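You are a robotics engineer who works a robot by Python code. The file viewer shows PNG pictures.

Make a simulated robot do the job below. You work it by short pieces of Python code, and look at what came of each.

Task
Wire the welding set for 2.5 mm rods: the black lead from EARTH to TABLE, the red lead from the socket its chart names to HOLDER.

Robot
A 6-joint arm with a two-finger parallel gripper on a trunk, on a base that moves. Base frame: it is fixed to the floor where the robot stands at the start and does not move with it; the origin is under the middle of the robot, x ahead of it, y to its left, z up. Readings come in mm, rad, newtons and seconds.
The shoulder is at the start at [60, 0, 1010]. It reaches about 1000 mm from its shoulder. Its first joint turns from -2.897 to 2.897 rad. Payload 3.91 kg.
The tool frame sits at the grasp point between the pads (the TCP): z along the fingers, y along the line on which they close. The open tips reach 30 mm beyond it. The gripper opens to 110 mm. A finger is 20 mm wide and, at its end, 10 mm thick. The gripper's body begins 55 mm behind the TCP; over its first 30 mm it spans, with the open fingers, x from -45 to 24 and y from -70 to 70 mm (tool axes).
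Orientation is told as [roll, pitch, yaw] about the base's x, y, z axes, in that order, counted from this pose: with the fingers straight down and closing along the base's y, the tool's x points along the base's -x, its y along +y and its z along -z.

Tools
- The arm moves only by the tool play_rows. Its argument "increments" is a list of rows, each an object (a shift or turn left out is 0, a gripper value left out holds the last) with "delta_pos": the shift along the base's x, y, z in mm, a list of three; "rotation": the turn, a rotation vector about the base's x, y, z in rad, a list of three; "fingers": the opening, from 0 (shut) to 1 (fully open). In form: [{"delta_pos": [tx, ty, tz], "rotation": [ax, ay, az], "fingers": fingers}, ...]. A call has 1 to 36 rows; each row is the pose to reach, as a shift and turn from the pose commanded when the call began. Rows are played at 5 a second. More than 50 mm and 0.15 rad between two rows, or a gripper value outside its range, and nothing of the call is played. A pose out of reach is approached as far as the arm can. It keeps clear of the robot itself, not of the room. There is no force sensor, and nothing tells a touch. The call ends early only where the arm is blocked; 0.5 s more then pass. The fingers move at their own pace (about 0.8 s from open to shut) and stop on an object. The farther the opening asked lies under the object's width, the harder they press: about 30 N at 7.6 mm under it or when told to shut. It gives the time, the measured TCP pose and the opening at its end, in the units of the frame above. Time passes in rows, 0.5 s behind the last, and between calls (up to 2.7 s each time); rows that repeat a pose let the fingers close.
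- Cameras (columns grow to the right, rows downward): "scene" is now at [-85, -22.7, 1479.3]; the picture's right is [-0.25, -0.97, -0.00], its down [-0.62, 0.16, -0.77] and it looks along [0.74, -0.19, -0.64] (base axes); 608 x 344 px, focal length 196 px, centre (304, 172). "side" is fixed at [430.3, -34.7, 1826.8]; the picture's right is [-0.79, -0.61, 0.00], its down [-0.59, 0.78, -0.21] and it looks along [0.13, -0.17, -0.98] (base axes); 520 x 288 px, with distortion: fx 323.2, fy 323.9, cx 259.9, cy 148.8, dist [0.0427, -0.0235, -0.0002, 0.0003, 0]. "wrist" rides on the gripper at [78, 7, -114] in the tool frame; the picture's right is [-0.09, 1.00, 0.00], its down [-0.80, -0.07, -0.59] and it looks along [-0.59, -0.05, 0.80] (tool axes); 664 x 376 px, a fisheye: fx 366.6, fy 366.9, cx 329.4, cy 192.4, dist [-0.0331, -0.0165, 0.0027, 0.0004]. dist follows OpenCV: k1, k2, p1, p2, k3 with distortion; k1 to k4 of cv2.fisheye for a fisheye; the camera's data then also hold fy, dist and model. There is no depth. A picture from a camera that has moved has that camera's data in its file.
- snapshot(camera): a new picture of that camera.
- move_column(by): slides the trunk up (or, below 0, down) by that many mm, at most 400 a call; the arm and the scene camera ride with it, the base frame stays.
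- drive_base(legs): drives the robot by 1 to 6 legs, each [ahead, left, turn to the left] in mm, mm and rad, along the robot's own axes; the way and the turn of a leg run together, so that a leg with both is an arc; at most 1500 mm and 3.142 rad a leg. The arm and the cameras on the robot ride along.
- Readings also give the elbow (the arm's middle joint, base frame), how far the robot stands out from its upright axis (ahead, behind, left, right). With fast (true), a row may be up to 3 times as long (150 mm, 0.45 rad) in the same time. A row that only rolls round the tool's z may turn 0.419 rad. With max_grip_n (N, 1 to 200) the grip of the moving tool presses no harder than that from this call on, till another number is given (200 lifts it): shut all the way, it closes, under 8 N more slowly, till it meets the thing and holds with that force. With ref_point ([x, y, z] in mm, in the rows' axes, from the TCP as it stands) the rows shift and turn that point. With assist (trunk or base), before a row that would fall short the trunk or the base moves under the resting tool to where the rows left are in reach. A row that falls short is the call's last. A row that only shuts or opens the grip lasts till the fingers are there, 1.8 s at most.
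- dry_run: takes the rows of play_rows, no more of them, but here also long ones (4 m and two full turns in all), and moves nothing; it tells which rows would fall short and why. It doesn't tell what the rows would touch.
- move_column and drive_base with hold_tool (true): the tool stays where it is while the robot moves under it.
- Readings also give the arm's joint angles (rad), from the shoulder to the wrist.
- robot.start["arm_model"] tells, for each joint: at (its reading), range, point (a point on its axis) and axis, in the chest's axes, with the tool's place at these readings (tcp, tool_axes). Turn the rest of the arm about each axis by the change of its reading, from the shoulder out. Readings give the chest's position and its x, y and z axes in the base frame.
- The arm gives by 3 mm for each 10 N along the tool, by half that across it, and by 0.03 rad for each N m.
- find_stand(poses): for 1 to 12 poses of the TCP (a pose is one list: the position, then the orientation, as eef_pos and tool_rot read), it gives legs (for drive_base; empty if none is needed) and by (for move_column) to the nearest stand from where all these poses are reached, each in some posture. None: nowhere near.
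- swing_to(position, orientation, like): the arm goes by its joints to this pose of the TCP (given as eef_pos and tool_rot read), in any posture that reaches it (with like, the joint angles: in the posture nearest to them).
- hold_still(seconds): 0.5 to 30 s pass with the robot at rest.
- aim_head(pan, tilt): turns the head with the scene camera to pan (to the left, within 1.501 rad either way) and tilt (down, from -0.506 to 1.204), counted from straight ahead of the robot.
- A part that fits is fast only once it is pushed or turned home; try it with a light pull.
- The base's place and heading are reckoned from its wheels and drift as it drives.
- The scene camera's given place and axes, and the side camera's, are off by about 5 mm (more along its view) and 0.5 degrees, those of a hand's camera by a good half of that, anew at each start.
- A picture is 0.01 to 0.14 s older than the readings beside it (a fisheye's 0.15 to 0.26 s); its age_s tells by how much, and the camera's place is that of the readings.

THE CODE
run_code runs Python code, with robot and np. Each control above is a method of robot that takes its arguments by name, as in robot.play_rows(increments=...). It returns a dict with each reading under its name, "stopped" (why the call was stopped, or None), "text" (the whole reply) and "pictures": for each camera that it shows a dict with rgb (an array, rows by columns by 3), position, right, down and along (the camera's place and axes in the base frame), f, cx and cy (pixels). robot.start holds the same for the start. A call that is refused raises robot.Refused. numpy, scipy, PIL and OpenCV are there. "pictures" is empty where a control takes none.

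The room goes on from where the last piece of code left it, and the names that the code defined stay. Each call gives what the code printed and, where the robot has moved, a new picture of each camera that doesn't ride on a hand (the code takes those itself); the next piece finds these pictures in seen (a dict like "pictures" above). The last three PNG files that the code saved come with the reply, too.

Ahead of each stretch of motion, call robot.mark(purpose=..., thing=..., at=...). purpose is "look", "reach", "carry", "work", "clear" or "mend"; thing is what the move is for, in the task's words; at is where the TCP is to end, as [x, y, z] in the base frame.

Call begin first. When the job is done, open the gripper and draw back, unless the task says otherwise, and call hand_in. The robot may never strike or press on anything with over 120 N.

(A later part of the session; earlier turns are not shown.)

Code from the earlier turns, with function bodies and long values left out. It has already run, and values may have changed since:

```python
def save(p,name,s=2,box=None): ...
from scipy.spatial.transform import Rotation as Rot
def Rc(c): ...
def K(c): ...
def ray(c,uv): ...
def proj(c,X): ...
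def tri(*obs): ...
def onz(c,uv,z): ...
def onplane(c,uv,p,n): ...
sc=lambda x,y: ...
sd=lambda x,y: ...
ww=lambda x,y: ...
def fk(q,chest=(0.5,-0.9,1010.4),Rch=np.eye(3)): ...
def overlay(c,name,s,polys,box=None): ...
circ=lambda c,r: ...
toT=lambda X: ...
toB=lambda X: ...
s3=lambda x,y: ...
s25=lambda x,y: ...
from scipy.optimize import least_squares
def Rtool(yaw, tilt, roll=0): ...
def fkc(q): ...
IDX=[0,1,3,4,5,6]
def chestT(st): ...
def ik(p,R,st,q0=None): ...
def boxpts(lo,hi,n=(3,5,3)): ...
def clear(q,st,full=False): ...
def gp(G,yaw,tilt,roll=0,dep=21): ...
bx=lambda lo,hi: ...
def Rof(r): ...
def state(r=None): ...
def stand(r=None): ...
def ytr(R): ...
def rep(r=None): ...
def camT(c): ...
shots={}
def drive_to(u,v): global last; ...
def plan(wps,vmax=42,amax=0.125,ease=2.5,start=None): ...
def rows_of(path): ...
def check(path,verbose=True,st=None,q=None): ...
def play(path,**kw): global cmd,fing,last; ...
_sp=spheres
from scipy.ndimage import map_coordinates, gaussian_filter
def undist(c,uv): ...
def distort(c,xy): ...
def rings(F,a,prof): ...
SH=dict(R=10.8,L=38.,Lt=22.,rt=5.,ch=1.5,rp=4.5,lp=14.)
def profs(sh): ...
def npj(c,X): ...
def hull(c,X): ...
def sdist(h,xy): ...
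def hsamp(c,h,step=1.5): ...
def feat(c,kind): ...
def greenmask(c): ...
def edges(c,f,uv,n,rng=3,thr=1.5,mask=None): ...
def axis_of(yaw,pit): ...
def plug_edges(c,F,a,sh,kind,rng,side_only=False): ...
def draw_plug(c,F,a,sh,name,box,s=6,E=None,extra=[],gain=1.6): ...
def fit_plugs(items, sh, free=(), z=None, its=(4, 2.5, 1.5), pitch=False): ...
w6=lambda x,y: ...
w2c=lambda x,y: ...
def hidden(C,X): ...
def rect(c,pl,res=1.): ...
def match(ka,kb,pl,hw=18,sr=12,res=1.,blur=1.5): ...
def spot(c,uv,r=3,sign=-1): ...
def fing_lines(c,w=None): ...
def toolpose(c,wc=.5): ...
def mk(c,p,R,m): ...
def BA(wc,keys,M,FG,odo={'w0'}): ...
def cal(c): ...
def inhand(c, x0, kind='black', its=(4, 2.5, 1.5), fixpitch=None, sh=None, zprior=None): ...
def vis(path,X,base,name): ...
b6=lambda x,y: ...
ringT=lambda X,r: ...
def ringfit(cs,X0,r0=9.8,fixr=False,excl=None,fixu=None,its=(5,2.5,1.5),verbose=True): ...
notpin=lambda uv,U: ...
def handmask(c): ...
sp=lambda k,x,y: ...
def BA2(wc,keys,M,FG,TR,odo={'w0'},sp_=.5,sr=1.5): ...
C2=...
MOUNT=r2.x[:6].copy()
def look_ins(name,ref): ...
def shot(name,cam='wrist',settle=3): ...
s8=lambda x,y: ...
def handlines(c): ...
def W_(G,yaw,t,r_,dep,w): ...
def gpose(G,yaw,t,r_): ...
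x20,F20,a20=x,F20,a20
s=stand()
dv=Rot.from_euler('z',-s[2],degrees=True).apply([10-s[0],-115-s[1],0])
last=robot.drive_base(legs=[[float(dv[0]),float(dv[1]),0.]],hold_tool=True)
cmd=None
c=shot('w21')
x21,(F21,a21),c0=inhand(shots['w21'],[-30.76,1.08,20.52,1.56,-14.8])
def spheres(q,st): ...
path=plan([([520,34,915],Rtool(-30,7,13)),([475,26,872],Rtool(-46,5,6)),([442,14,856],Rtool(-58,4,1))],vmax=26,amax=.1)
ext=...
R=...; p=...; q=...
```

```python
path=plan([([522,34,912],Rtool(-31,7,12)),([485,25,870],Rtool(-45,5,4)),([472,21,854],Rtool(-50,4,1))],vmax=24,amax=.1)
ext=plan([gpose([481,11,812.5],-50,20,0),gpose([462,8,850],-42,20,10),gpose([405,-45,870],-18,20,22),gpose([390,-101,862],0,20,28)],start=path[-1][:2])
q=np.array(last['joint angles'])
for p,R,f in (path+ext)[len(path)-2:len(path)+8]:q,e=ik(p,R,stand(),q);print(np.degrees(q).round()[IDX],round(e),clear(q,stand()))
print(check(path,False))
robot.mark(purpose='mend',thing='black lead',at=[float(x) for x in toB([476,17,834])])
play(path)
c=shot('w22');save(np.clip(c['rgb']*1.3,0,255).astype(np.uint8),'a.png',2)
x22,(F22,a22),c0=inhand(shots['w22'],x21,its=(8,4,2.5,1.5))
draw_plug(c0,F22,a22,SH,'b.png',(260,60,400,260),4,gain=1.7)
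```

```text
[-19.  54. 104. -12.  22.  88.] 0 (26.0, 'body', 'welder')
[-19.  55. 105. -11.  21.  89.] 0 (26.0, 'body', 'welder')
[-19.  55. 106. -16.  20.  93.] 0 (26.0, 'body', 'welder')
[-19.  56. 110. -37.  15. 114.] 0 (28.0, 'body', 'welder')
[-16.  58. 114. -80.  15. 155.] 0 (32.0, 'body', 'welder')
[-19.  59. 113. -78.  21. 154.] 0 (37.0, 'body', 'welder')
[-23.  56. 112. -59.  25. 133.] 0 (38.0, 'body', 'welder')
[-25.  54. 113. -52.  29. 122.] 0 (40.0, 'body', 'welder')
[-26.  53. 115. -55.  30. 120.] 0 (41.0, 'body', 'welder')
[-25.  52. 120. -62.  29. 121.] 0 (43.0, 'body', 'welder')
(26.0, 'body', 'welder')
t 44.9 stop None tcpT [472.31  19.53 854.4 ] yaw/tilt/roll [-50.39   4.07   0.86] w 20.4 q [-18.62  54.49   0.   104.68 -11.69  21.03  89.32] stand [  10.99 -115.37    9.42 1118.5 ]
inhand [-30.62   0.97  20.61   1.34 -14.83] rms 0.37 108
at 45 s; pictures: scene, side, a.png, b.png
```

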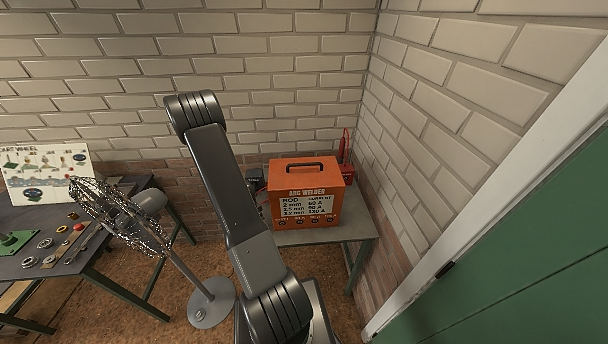

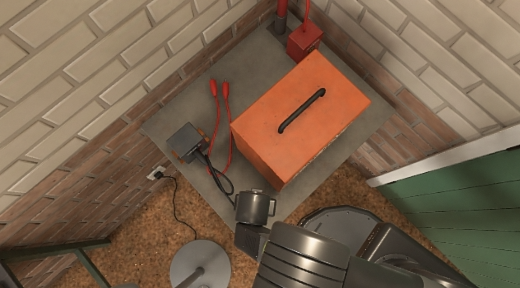

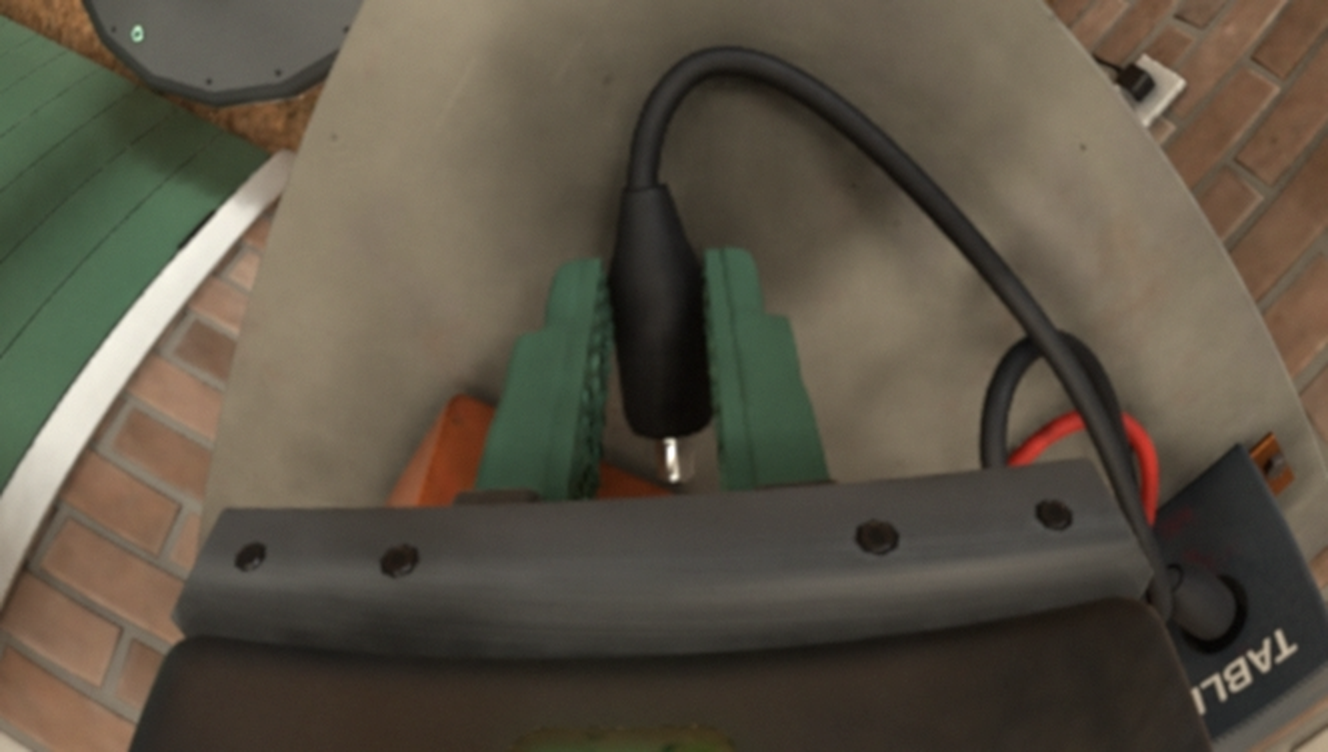

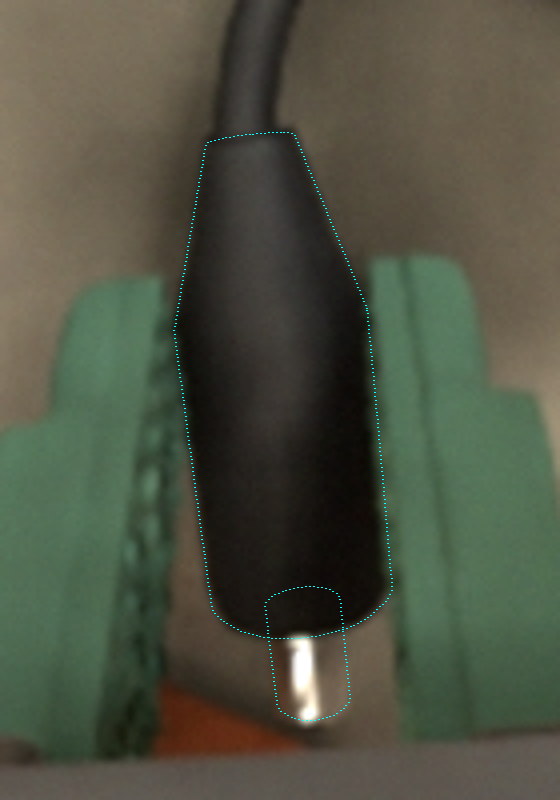

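```python
w22=c;p,R=w22['tool'];off=cmd[0]-p;print(off)
sh_=p+R@(F22-a22*34.75);tail=p+R@(F22-a22*55);print(sh_,tail)
ah=axis_of(-50,0);G=np.r_[(sh_+ah*15.5)[:2],812.5];print(G)
pc,Rc_=cmd;dz=sh_[2]-813.5
rows=[(pc-[0,0,dz*.55],Rc_,0.),(pc-[0,0,dz],Rc_,0.),(pc-[0,0,dz],Rc_,25.5/110)]
fing=25.5/110
path=plan([W_(G-ah*7,-50,12,.5,25,25.5),W_(G,-50,20,0,23,25.5)],vmax=12,amax=.07,ease=1.5,start=rows[-1][:2])
print(check(rows+path))
play(rows+path)
c=shot('w23');save(np.clip(c['rgb']*1.5,0,255).astype(np.uint8),'a.png',2)
Q,_=fit_plugs([(G+ah*20,-50,'black',[c])],SH,(),z=812.5,its=(10,6,3,1.5))
def seat(c,Q):
    p,R=c['tool'];dep=(812.5-p[2])/R[2,2];print('F tool',R.T@(Q[0]-p),'a',R.T@Q[1],'g',(Q[0]-(p+R[:,2]*dep))@Q[1],'dep',dep)
seat(c,Q[0])
draw_plug(c,*Q[0],SH,'b.png',(260,60,400,240),5,gain=1.7)
```

```text
[-0.38  2.17 -0.3 ]
[471.62  19.3  824.66] [458.96  33.68 818.1 ]
[481.58   7.43 812.5 ]
0 [472.    21.   847.86] [-50.   4.   1.] 0 [-19.  56.   0. 105. -12.  20.  89.] 0 (26.0, 'body', 'welder')
1 [472.    21.   842.84] [-50.   4.   1.] 0 [-19.  56.   0. 105. -12.  20.  90.] 0 (26.0, 'body', 'welder')
2 [472.    21.   842.84] [-50.   4.   1.] 26 [-19.  56.   0. 105. -12.  20.  90.] 0 (26.0, 'body', 'welder')
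3 [472.15  20.82 841.74] [-50.     5.14   0.93] 26 [-19.  56.   0. 105. -16.  19.  94.] 0 (27.0, 'body', 'welder')
4 [472.76  20.06 838.81] [-50.     8.57   0.71] 26 [-20.  57.   0. 108. -33.  16. 111.] 0 (29.0, 'body', 'welder')
5 [473.53  19.08 836.66] [-50.   12.    0.5] 26 [-19.  58.   0. 111. -54.  15. 131.] 0 (31.0, 'body', 'welder')
6 [474.49  17.81 835.12] [-50.    15.43   0.29] 26 [-18.  58.   0. 113. -71.  16. 147.] 0 (33.0, 'body', 'welder')
7 [475.7   16.21 834.03] [-50.    18.86   0.07] 26 [-17.  59.   0. 114. -82.  19. 157.] 0 (34.0, 'body', 'welder')
8 [476.15  15.62 833.82] [-50.  20.  -0.] 26 [-17.  59.   0. 114. -84.  20. 160.] 0 (35.0, 'body', 'welder')
(26.0, 'body', 'welder')
t 47.3 stop None tcpT [475.06  15.23 833.1 ] yaw/tilt/roll [-49.79  20.23  -0.22] w 26.0 q [-17.07  59.07   0.   114.31 -86.12  19.6  161.29] stand [  10.68 -115.33    9.42 1118.5 ]
rms 0.86 55 {}
[493.35 -19.91 812.5 ] [-67.12   0.  ]
F tool [-28.49  -8.26  32.65] a [-0.9  -0.3   0.33] g 31.427125714623457 dep 22.200180242914936
at 47 s; pictures: scene, side, a.png, b.png
```

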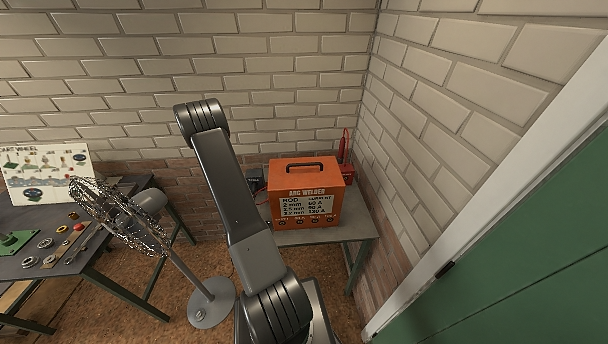

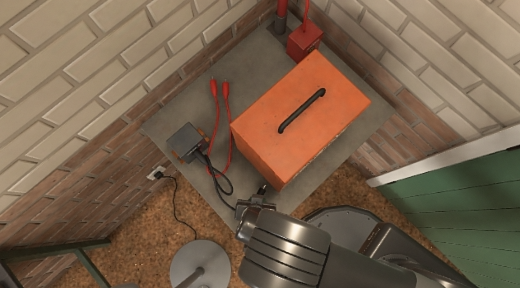

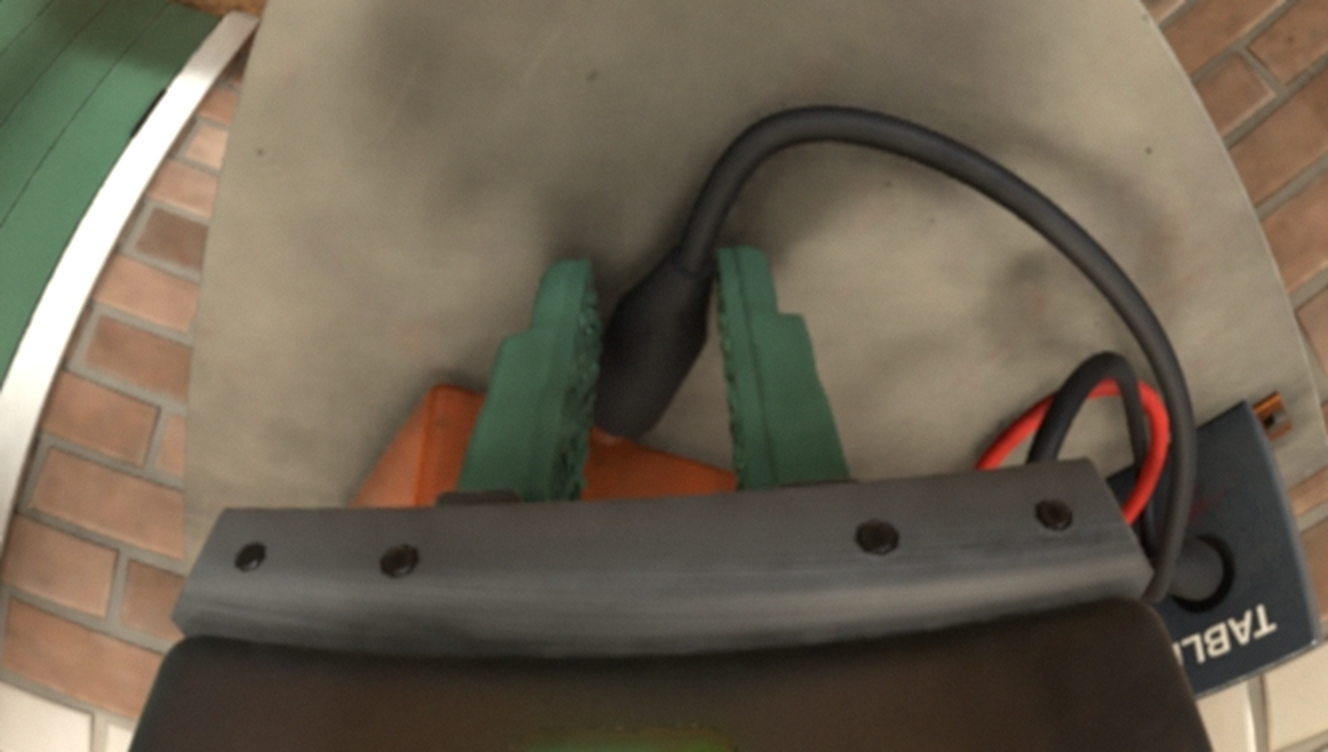

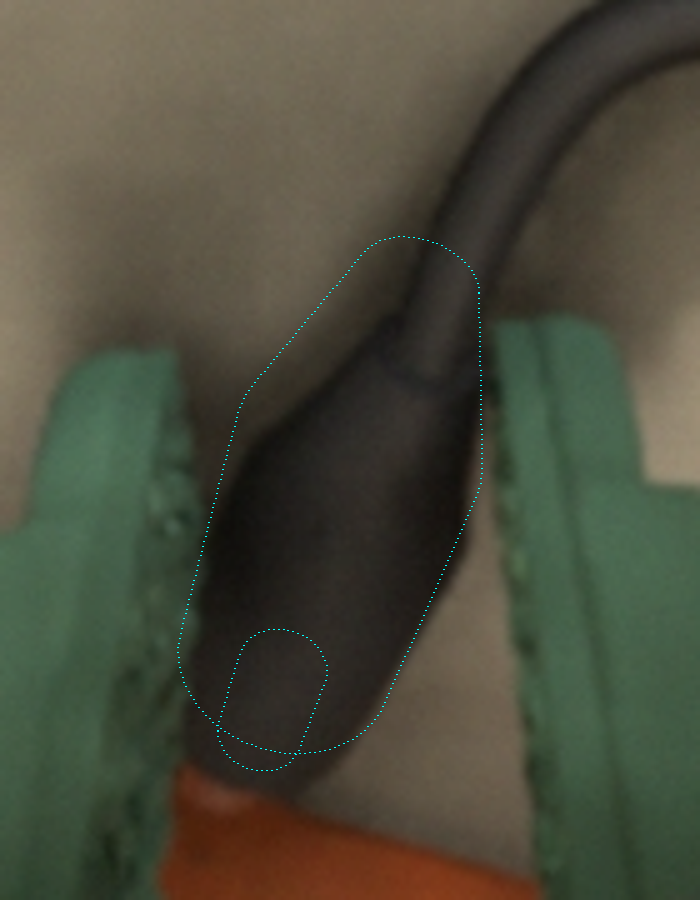

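```python
w23=c
Q,_=fit_plugs([(Q[0][0]+Q[0][1]*9,-67,'black',[c])],SH,(),z=812.5,its=(5,3,1.5));seat(c,Q[0])
draw_plug(c,*Q[0],SH,'b.png',(260,90,400,240),5,gain=1.7)
off=cmd[0]-c['tool'][0];print(off,'corner',onz(c,ww(437,384),806),onz(c,ww(735,474),806))
Fq,aq=Q[0];G=Fq-aq*19.5
for yaw in(-55,-60,-66):
    p,R=gp(G,yaw,20,0,22.5);q,e=ik(p,R,stand(),last['joint angles']);print(yaw,G,np.degrees(q).round(),round(e),clear(q,stand()))
```

```text
rms 0.31 104 {}
[495.38 -28.41 812.5 ] [-71.71   0.  ]
F tool [-35.82 -12.2   35.34] a [-0.87 -0.37  0.32] g 39.94583798724639 dep 22.200180242914936
[1.05 1.21 0.48] corner [453.51 -55.78 806.  ] [556.89 -54.08 806.  ]
-55 [489.26  -9.9  812.5 ] [-15.  59.   0. 113. -79.  20. 157.] 0 (19.0, 'body', 'welder')
-60 [489.26  -9.9  812.5 ] [-17.  59.   0. 111. -70.  21. 154.] 0 (24.0, 'body', 'welder')
-66 [489.26  -9.9  812.5 ] [-18.  60.   0. 109. -60.  23. 151.] 0 (26.0, 'body', 'welder')
at 47 s; pictures: b.png
```

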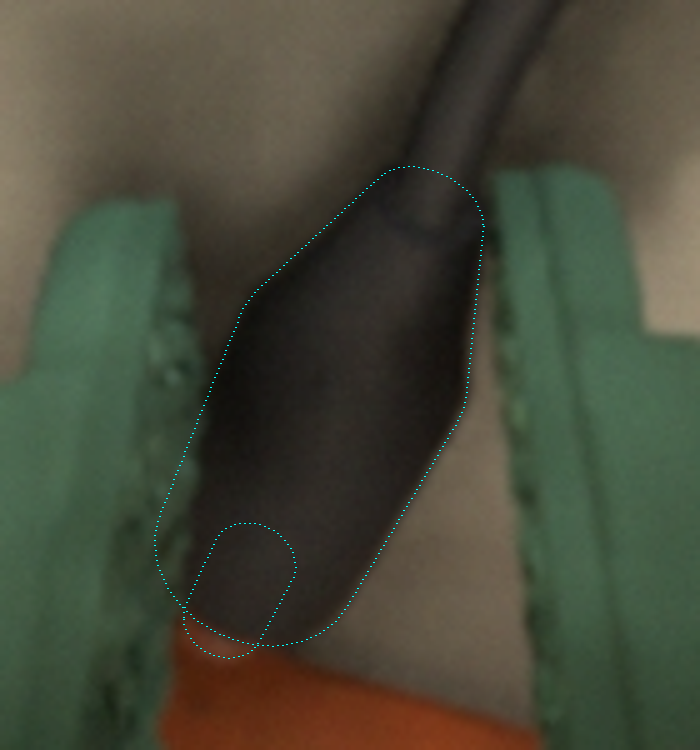

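```python
path=plan([W_(Fq-aq*33,-62,20,0,23.5,32),W_(Fq-aq*19,-70,20,0,22.7,32)],vmax=10,amax=.09,ease=1)
print(check(path,False),len(path))
play(path)
c=shot('w24')
Q,_=fit_plugs([(Fq,-72,'black',[c])],SH,(),z=812.5,its=(10,6,3,1.5));seat(c,Q[0])
draw_plug(c,*Q[0],SH,'b.png',(240,60,420,240),5,gain=1.7)
```

```text
(28.0, 'body', 'welder') 5
t 49.0 stop None tcpT [486.94  -4.78 832.8 ] yaw/tilt/roll [-69.92  19.82  -0.  ] w 32.0 q [-18.68  59.82   0.   107.89 -53.8   24.58 149.6 ] stand [  10.76 -115.21    9.42 1118.5 ]
rms 0.42 163 {}
[490.76 -31.1  812.5 ] [-81.99   0.  ]
F tool [-17.85  -5.32  28.5 ] a [-0.92 -0.21  0.33] g 19.656256093604625 dep 22.090977527011475
at 49 s; pictures: scene, side, b.png
```

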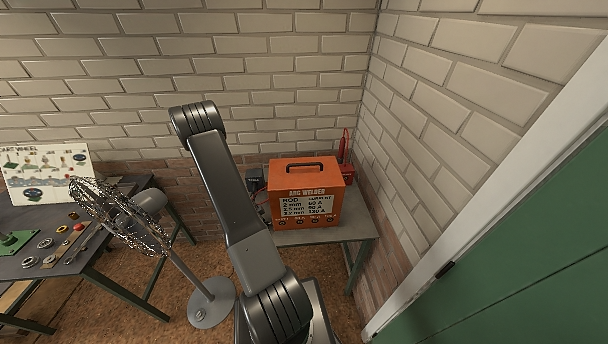

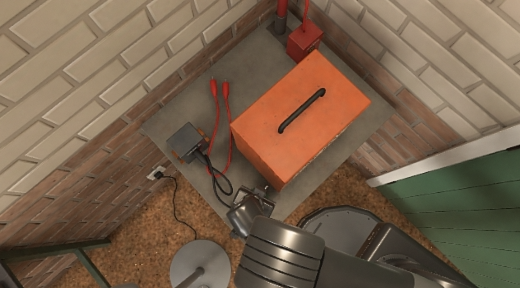

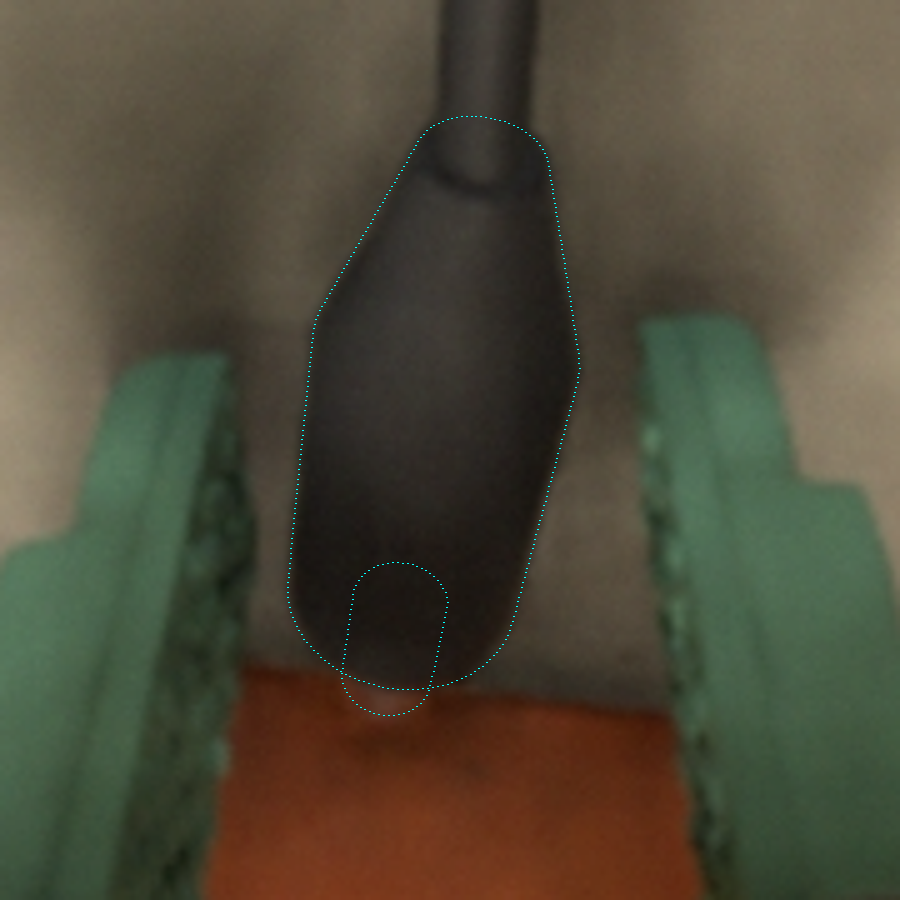

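```python
p,R=cmd
play([(p,R,0.)],max_grip_n=60);print(last['text'][:160])
c=shot('w25');p,R=c['tool']
zF=((812.5-p[2])+R[2,0]*18.6)/R[2,2];print(zF)
x25,(F25,a25),c0=inhand(shots['w25'],[-18.6,0.7,zF,0.5,19.8],fixpitch=19.8,zprior=zF,its=(8,5,2.5,1.5))
_=inhand(shots['w25'],x25)
draw_plug(c0,F25,a25,SH,'b.png',(260,60,400,240),5,gain=1.7)
```

```text
t 49.6 stop None tcpT [487.91  -2.69 833.8 ] yaw/tilt/roll [-69.92  19.82  -0.  ] w 20.7 q [-18.79  59.82   0.   107.72 -53.4   24.69 149.31] stand [  10.76 -115.21    9.42 1118.5 ]
time: 49.6
eef_pos: [480.7, -83.6, 833.8]
tool_rot: [0.0, -0.346, -1.387]
width: 20.7
joint angles: [-0.328, 1.044, 0.0, 1.88, -0.932, 0.431, 2.606]
elbow: [379
29.19366680338519
inhand [-18.33  -0.21  29.2   -1.22  19.8 ] rms 0.56 88
inhand [-19.36  -0.25  30.58  -1.16  18.87] rms 0.46 89
at 50 s; pictures: scene, side, b.png
```

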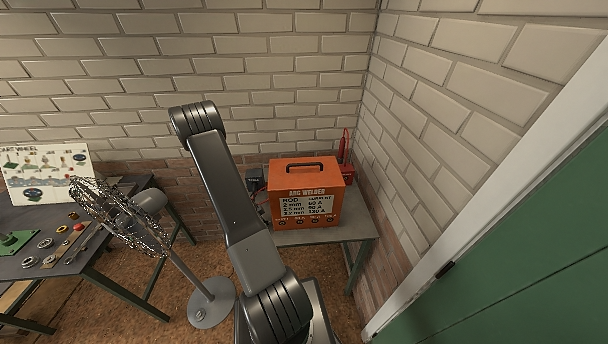

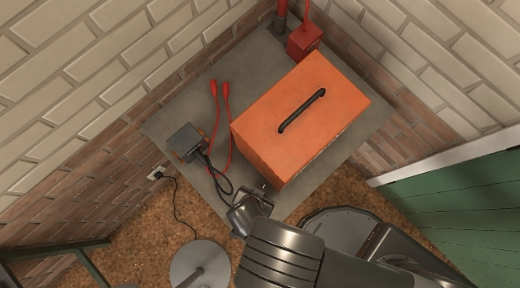

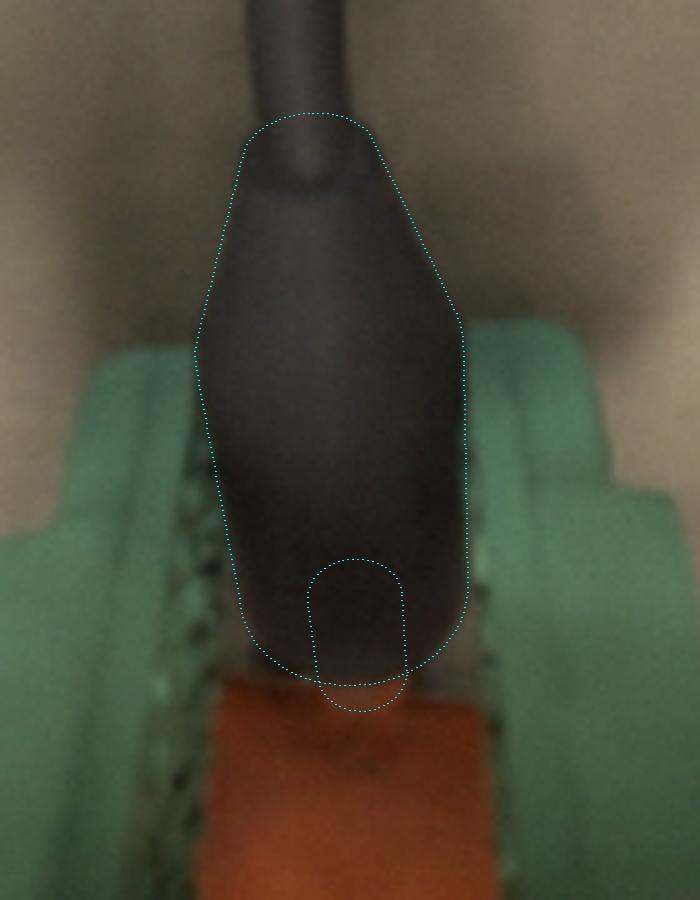

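```python
wp=[gpose([478,0,838],-66,20,3),gpose([440,0,870],-46,20,11),gpose([400,-32,885],-22,20,20)]
path=plan(wp,vmax=24,amax=.11)
print(check(path));print(robot.dry_run(increments=rows_of(path))['text'])
vis(path[-4:],np.array([452,-99,864.]),shots['w25'],'a.png')
```

```text
0 [486.3   -0.27 838.06] [-69.57  19.99   0.4 ] 0 [-20.  59.   0. 108. -51.  26. 148.] 0 (29.0, 'body', 'welder')
1 [481.52   4.6  849.2 ] [-68.06  19.98   1.64] 0 [-21.  58.   0. 108. -47.  27. 142.] 0 (35.0, 'body', 'welder')
2 [470.47   7.74 865.66] [-63.7   20.04   4.21] 0 [-23.  55.   0. 108. -43.  29. 135.] 0 (39.0, 'body', 'welder')
3 [459.96   8.08 875.99] [-58.45  20.08   6.46] 0 [-24.  54.   0. 110. -42.  30. 130.] 0 (40.0, 'body', 'welder')
4 [450.23   8.26 883.45] [-53.09  20.05   8.45] 0 [-25.  52.   0. 112. -43.  31. 126.] 0 (42.0, 'body', 'welder')
5 [440.64   8.33 889.21] [-47.7   20.01  10.38] 0 [-26.  51.   0. 114. -45.  31. 123.] 0 (44.0, 'body', 'welder')
6 [430.87   7.34 893.91] [-42.33  20.    12.36] 0 [-27.  50.   0. 116. -47.  31. 121.] 0 (47.0, 'body', 'welder')
7 [421.27   2.76 898.19] [-36.98  20.    14.37] 0 [-27.  49.   0. 118. -51.  30. 119.] 0 (47.0, 'body', 'welder')
8 [411.89  -4.69 901.71] [-31.64  20.01  16.39] 0 [-27.  49.   0. 121. -56.  30. 119.] 0 (46.0, 'body', 'welder')
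9 [402.74 -14.09 904.07] [-26.29  20.    18.4 ] 0 [-26.  48.   0. 124. -64.  30. 120.] 0 (46.0, 'body', 'welder')
10 [397.35 -20.29 904.77] [-23.07  20.    19.6 ] 0 [-25.  48.   0. 126. -69.  29. 122.] 0 (46.0, 'body', 'welder')
11 [395.57 -22.41 904.87] [-22.  20.  20.] 0 [-25.  48.   0. 127. -71.  29. 122.] 0 (46.0, 'body', 'welder')
(29.0, 'body', 'welder')
every row is in reach
at 50 s; pictures: scene, side, a.png
```

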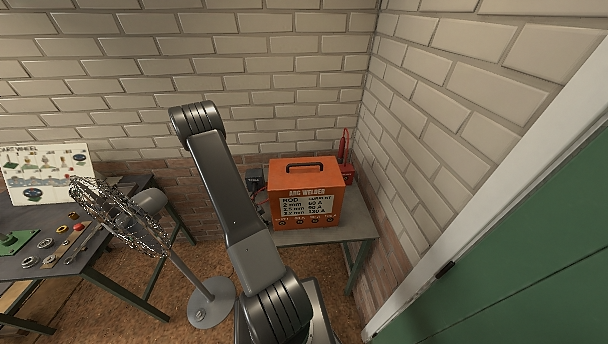

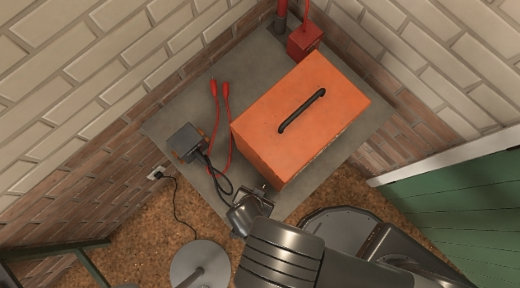

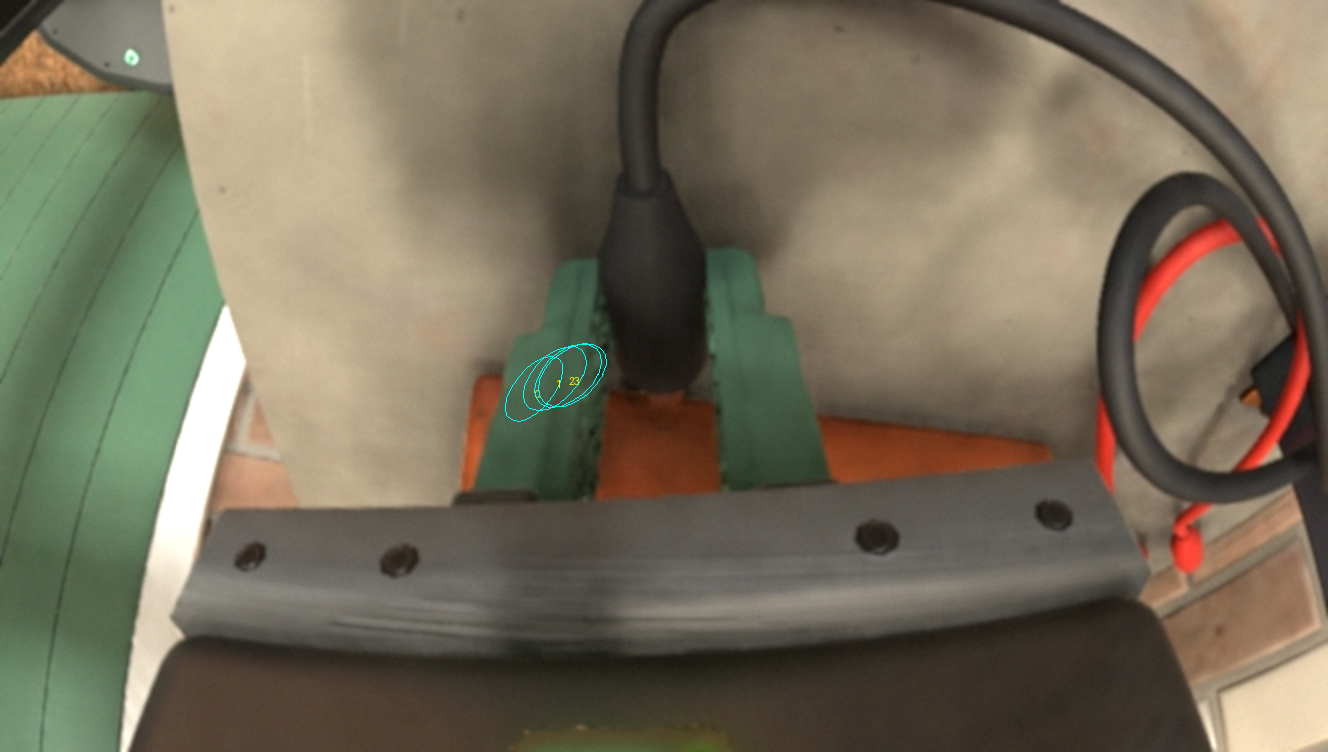

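```python
wp=[gpose([478,0,838],-65,20,3),gpose([442,2,868],-42,20,11),gpose([406,-14,885],-12,20,19)]
path=plan(wp,vmax=24,amax=.115)
print(check(path,False),proj(mk(shots['w25'],*wp[-1],MOUNT),[452,-99,864.])*2)
robot.mark(purpose='carry',thing='black lead',at=[float(x) for x in toB([424,-91,880])])
play(path)
c=shot('w26');save(np.clip(c['rgb']*1.3,0,255).astype(np.uint8),'a.png',2)
x26,(F26,a26),c0=inhand(shots['w26'],x25,its=(6,4,2.5,1.5))
draw_plug(c0,F26,a26,SH,'b.png',(180,60,400,240),5,gain=1.7)
save(shot('d26','side'),'c.png',8,(160,70,300,230))
```

```text
(29.0, 'body', 'welder') [[479.26 339.38]]
t 52.6 stop None tcpT [400.08  -6.82 904.2 ] yaw/tilt/roll [-12.05  20.    18.66] w 20.8 q [-23.72  47.61   0.   128.23 -85.2   27.22 126.11] stand [  10.39 -115.38    9.42 1118.5 ]
inhand [-15.9    0.04  27.07  -1.46  24.94] rms 0.39 86
at 53 s; pictures: scene, side, a.png, b.png, c.png
```

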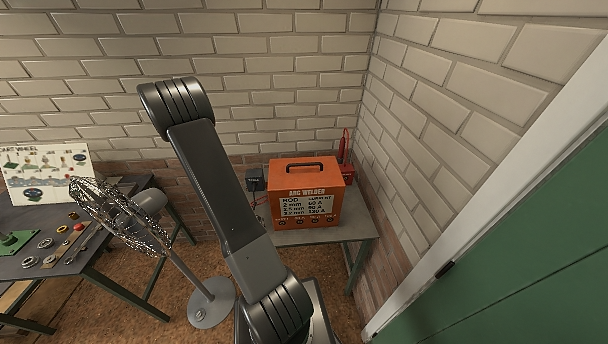

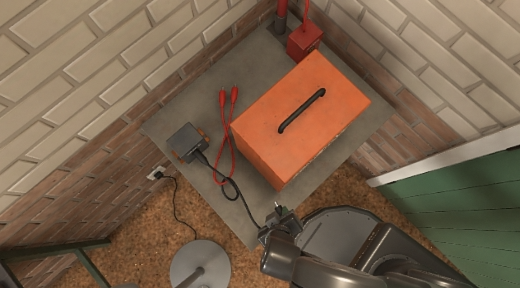

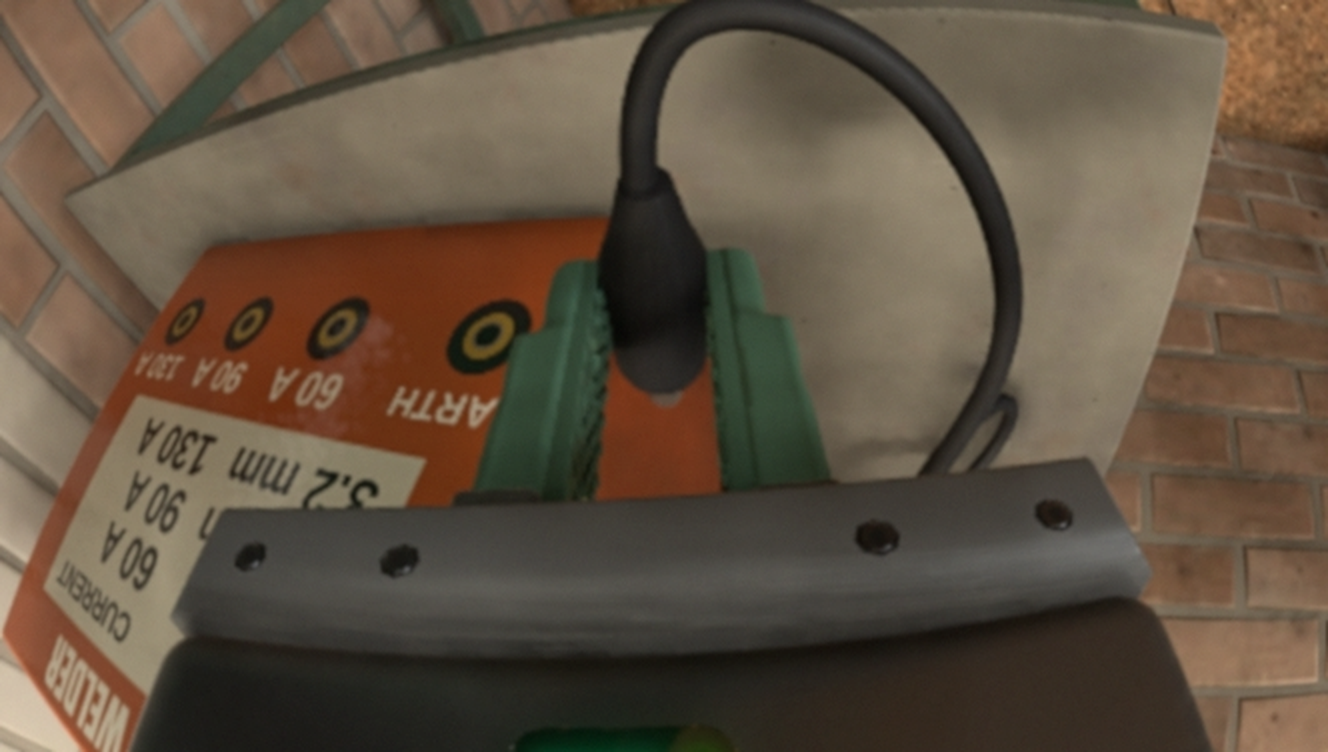

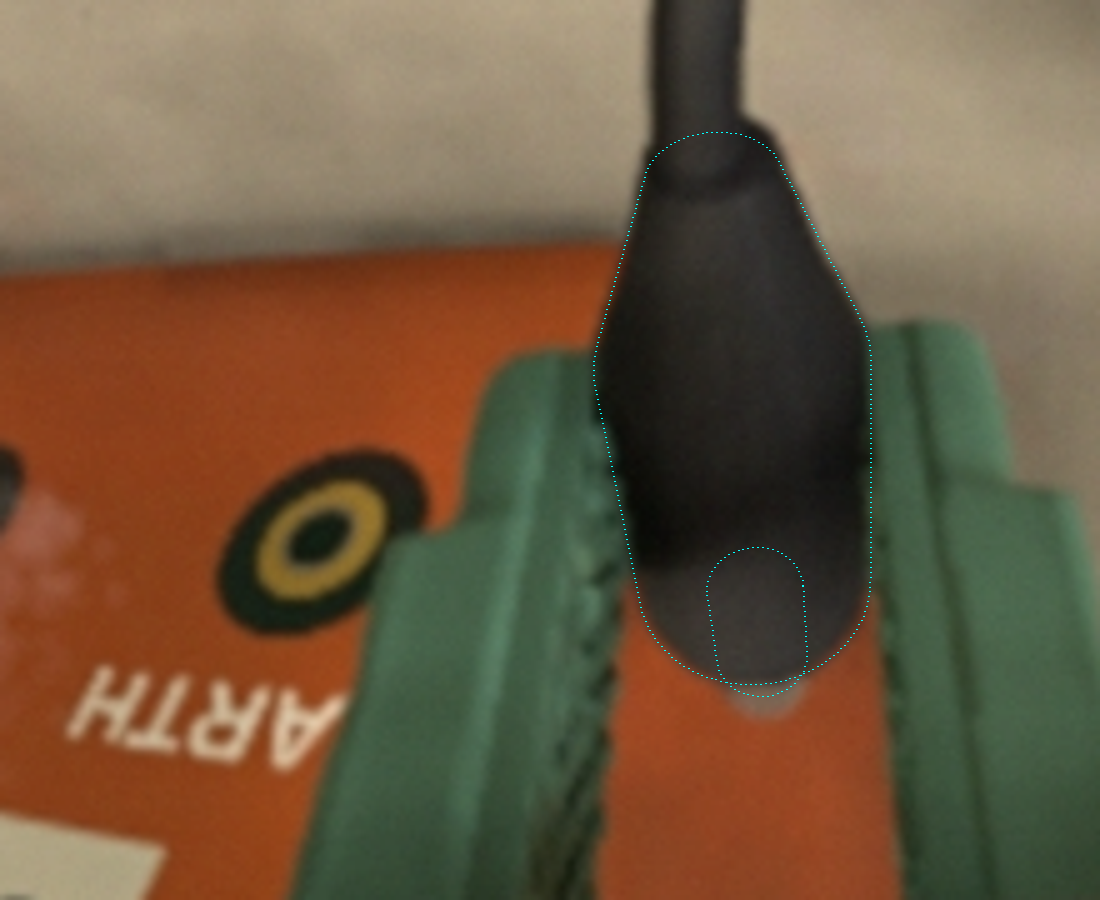

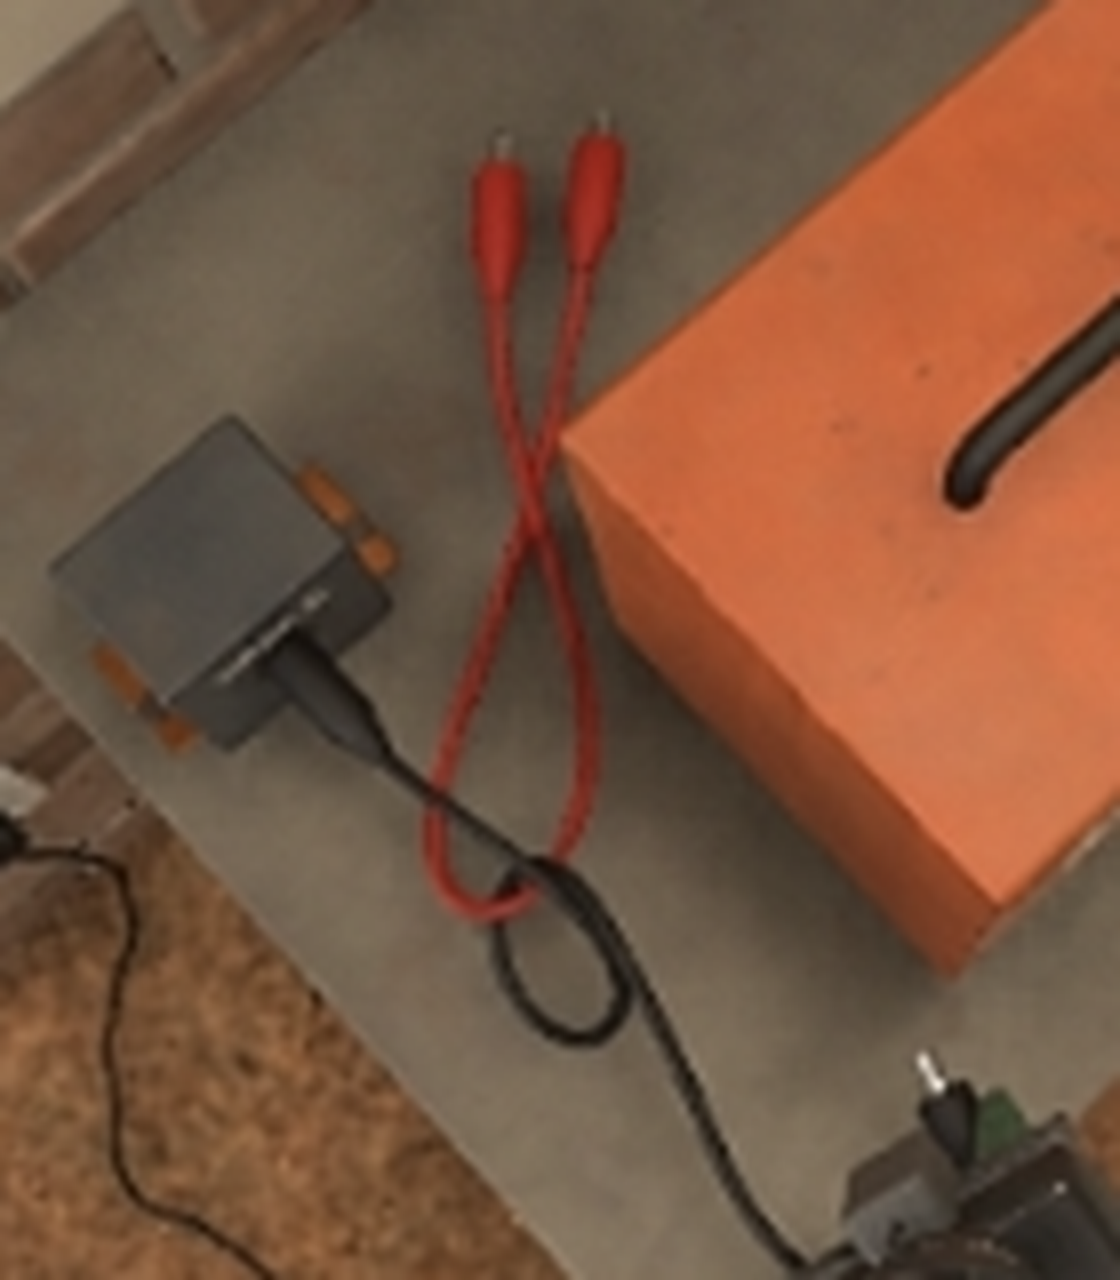

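```python
w26=c
x26,(F26,a26),c0=inhand(shots['w26'],x25,fixpitch=19.8,zprior=29.2,its=(4,2.5,1.5))
_=inhand(shots['w25'],x25,fixpitch=19.8,zprior=29.2,its=(4,2.5,1.5))
def ringfit(cs,X0,r0=9.6,fixr=False,excl=None,fixu=None,its=(5,2.5,1.5),verbose=True):
    x=np.r_[X0,r0];t=np.linspace(0,2*np.pi,60,endpoint=False);U=np.c_[0*t,np.cos(t),np.sin(t)]
    for rng in its:
        Es=[]
        for i,c in enumerate(cs):
            uv=proj(c,x[:3]+U*x[3]);d=np.roll(uv,-1,0)-np.roll(uv,1,0);n=np.c_[d[:,1],-d[:,0]];n/=np.linalg.norm(n,axis=1,keepdims=True)
            n*=np.sign(((uv-uv.mean(0))*n).sum(1))[:,None]
            im=c['rgb'].astype(float);f=gaussian_filter(im[...,1]*.8+im[...,0]*.5-im[...,2]*.6,.6)
            k=np.ones(len(t),bool) if not(excl and excl[i]) else excl[i](uv,U)
            Es.append(undist(c,edges(c,f,uv[k],n[k],rng,thr=3)[0]))
        def res(x):
            return np.concatenate([sdist(hull(c,x[:3]+U*x[3]),E)*c['f'] for c,E in zip(cs,Es)]+[[(x[3]-r0)*(100 if fixr else .01),0 if fixu is None else (x[0]-fixu)*100]])
        r=least_squares(res,x,loss='soft_l1',f_scale=.3);x=r.x
    if verbose:print('ring',x,'rms',np.sqrt(np.mean(r.fun**2)).round(2),[len(E) for E in Es])
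    return x
UV26=[]
for a,b in zip([(489,336),(339,328),(248,323),(185,320)],[(708,196),(606,188),(519,185),(434,184)]):
    X=onplane(w26,ww(*a),[453,0,0],np.array([1,0,0]));x=ringfit([w26],X,fixu=453,its=(2,1.5));UV26.append(proj(w26,x[:3])[0])
    print('   with w0',tri((w26,UV26[-1]),(C2['w0'],ww(*b))))
print('bottom edge',[onz(w26,ww(*a),806) for a in[(600,218),(400,231),(212,247)]])
```

```text
inhand [-18.41  -0.18  29.2   -1.33  19.8 ] rms 0.53 94
inhand [-18.32  -0.18  29.2   -1.17  19.8 ] rms 0.53 87
ring [453.   -99.28 860.95   9.68] rms 0.19 [60]
   with w0 (array([ 453.7 , -100.81,  859.78]), array([0.7, 0.7]))
ring [ 453.   -176.83  861.08    9.61] rms 0.22 [60]
   with w0 (array([ 453.47, -179.03,  859.86]), array([0.93, 0.93]))
ring [ 453.   -243.98  861.19    9.52] rms 0.22 [60]
   with w0 (array([ 453.9 , -246.57,  860.09]), array([0.46, 0.46]))
ring [ 453.   -310.67  861.21    9.38] rms 0.17 [58]
   with w0 (array([ 454.84, -315.5 ,  859.59]), array([0.27, 0.27]))
bottom edge [array([451.97, -77.38, 806.  ]), array([ 454.05, -178.12,  806.  ]), array([ 452.91, -342.15,  806.  ])]
at 53 s; pictures: none, as the robot has not moved
```

```python
SE=np.array([453.3,-99.4,860.8]);Fh,ah=F26.copy(),a26.copy();TIP=Fh+14.4*ah
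off=cmd[0]-w26['tool'][0];print(off)
Rf=Rtool(0.8,20,26);print(Rf@ah)
pf=SE-[16,0,0]-Rf@TIP+[0.8,0,-.5]
path=plan([gpose([392,-62,872],-5,20,23),(pf,Rf)],vmax=22)
print(check(path))
play(path)
def aim(name,S,fixu=None,excl=None):
    c=shot(name);p,R=c['tool']
    x=ringfit([c],S,9.6,fixu=S[0] if fixu is None else fixu,excl=[excl],its=(6,3,1.5))
    tip=p+R@TIP;print('tip',tip,'socket-tip',x[:3]-tip,'axis',R@ah,'lag',cmd[0]-p)
    draw_plug(c,p+R@Fh,R@ah,SH,'b.png',(270,150,400,260),8,extra=[ringT(x[:3],9.6),ringT(x[:3],4.7)],gain=1.8);return c,x
c,x=aim('w27',SE,excl=lambda uv,U:uv[:,1]>205)
print(tri((w26,UV26[0]),(c,proj(c,x[:3])[0])))
save(np.clip(c['rgb']*1.3,0,255).astype(np.uint8),'a.png',2)
```

```text
[-0.22  1.91 -0.14]
[ 1.   -0.01  0.01]
0 [397.8   -9.03 904.12] [-11.52  20.    19.29] 0 [-24.  48.   0. 129. -86.  27. 127.] 0 (56.0, 'body', 'welder')
1 [392.32 -19.53 901.29] [-9.99 19.99 20.19] 0 [-22.  48.   0. 130. -93.  28. 130.] 0 (53.0, 'body', 'welder')
2 [386.44 -38.18 895.97] [-7.24 19.98 21.77] 0 [ -17.   50.    0.  132. -104.   30.  135.] 0 (49.0, 'body', 'welder')
3 [385.23 -57.53 890.08] [-4.33 20.01 23.36] 0 [ -12.   51.    0.  134. -114.   32.  138.] 0 (45.0, 'body', 'welder')
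4 [389.58 -76.32 883.9 ] [-1.42 20.02 24.88] 0 [  -7.   53.    0.  134. -123.   35.  138.] 0 (40.0, 'body', 'welder')
5 [394.4  -86.88 880.24] [ 0.26 20.01 25.73] 0 [  -4.   54.    0.  134. -127.   36.  138.] 0 (36.0, 'body', 'welder')
6 [396.29 -90.27 879.04] [ 0.8 20.  26. ] 0 [  -3.   55.    0.  134. -128.   37.  137.] 0 (34.0, 'body', 'welder')
(34.0, 'body', 'welder')
t 54.7 stop None tcpT [396.88 -90.31 879.8 ] yaw/tilt/roll [ 0.78 19.77 25.6 ] w 20.8 q [  -2.92   54.2     0.    133.73 -128.11   36.33  137.28] stand [  10.16 -115.82    9.42 1118.  ]
ring [453.3  -99.59 861.09   9.59] rms 0.16 [38]
tip [ 438.21 -100.9   861.01] socket-tip [15.09  1.31  0.07] axis [ 1.   -0.01  0.01] lag [-0.21  1.48 -0.92]
(array([453.3 , -99.55, 860.91]), array([0.16, 0.16]))
at 55 s; pictures: scene, side, b.png, a.png
```

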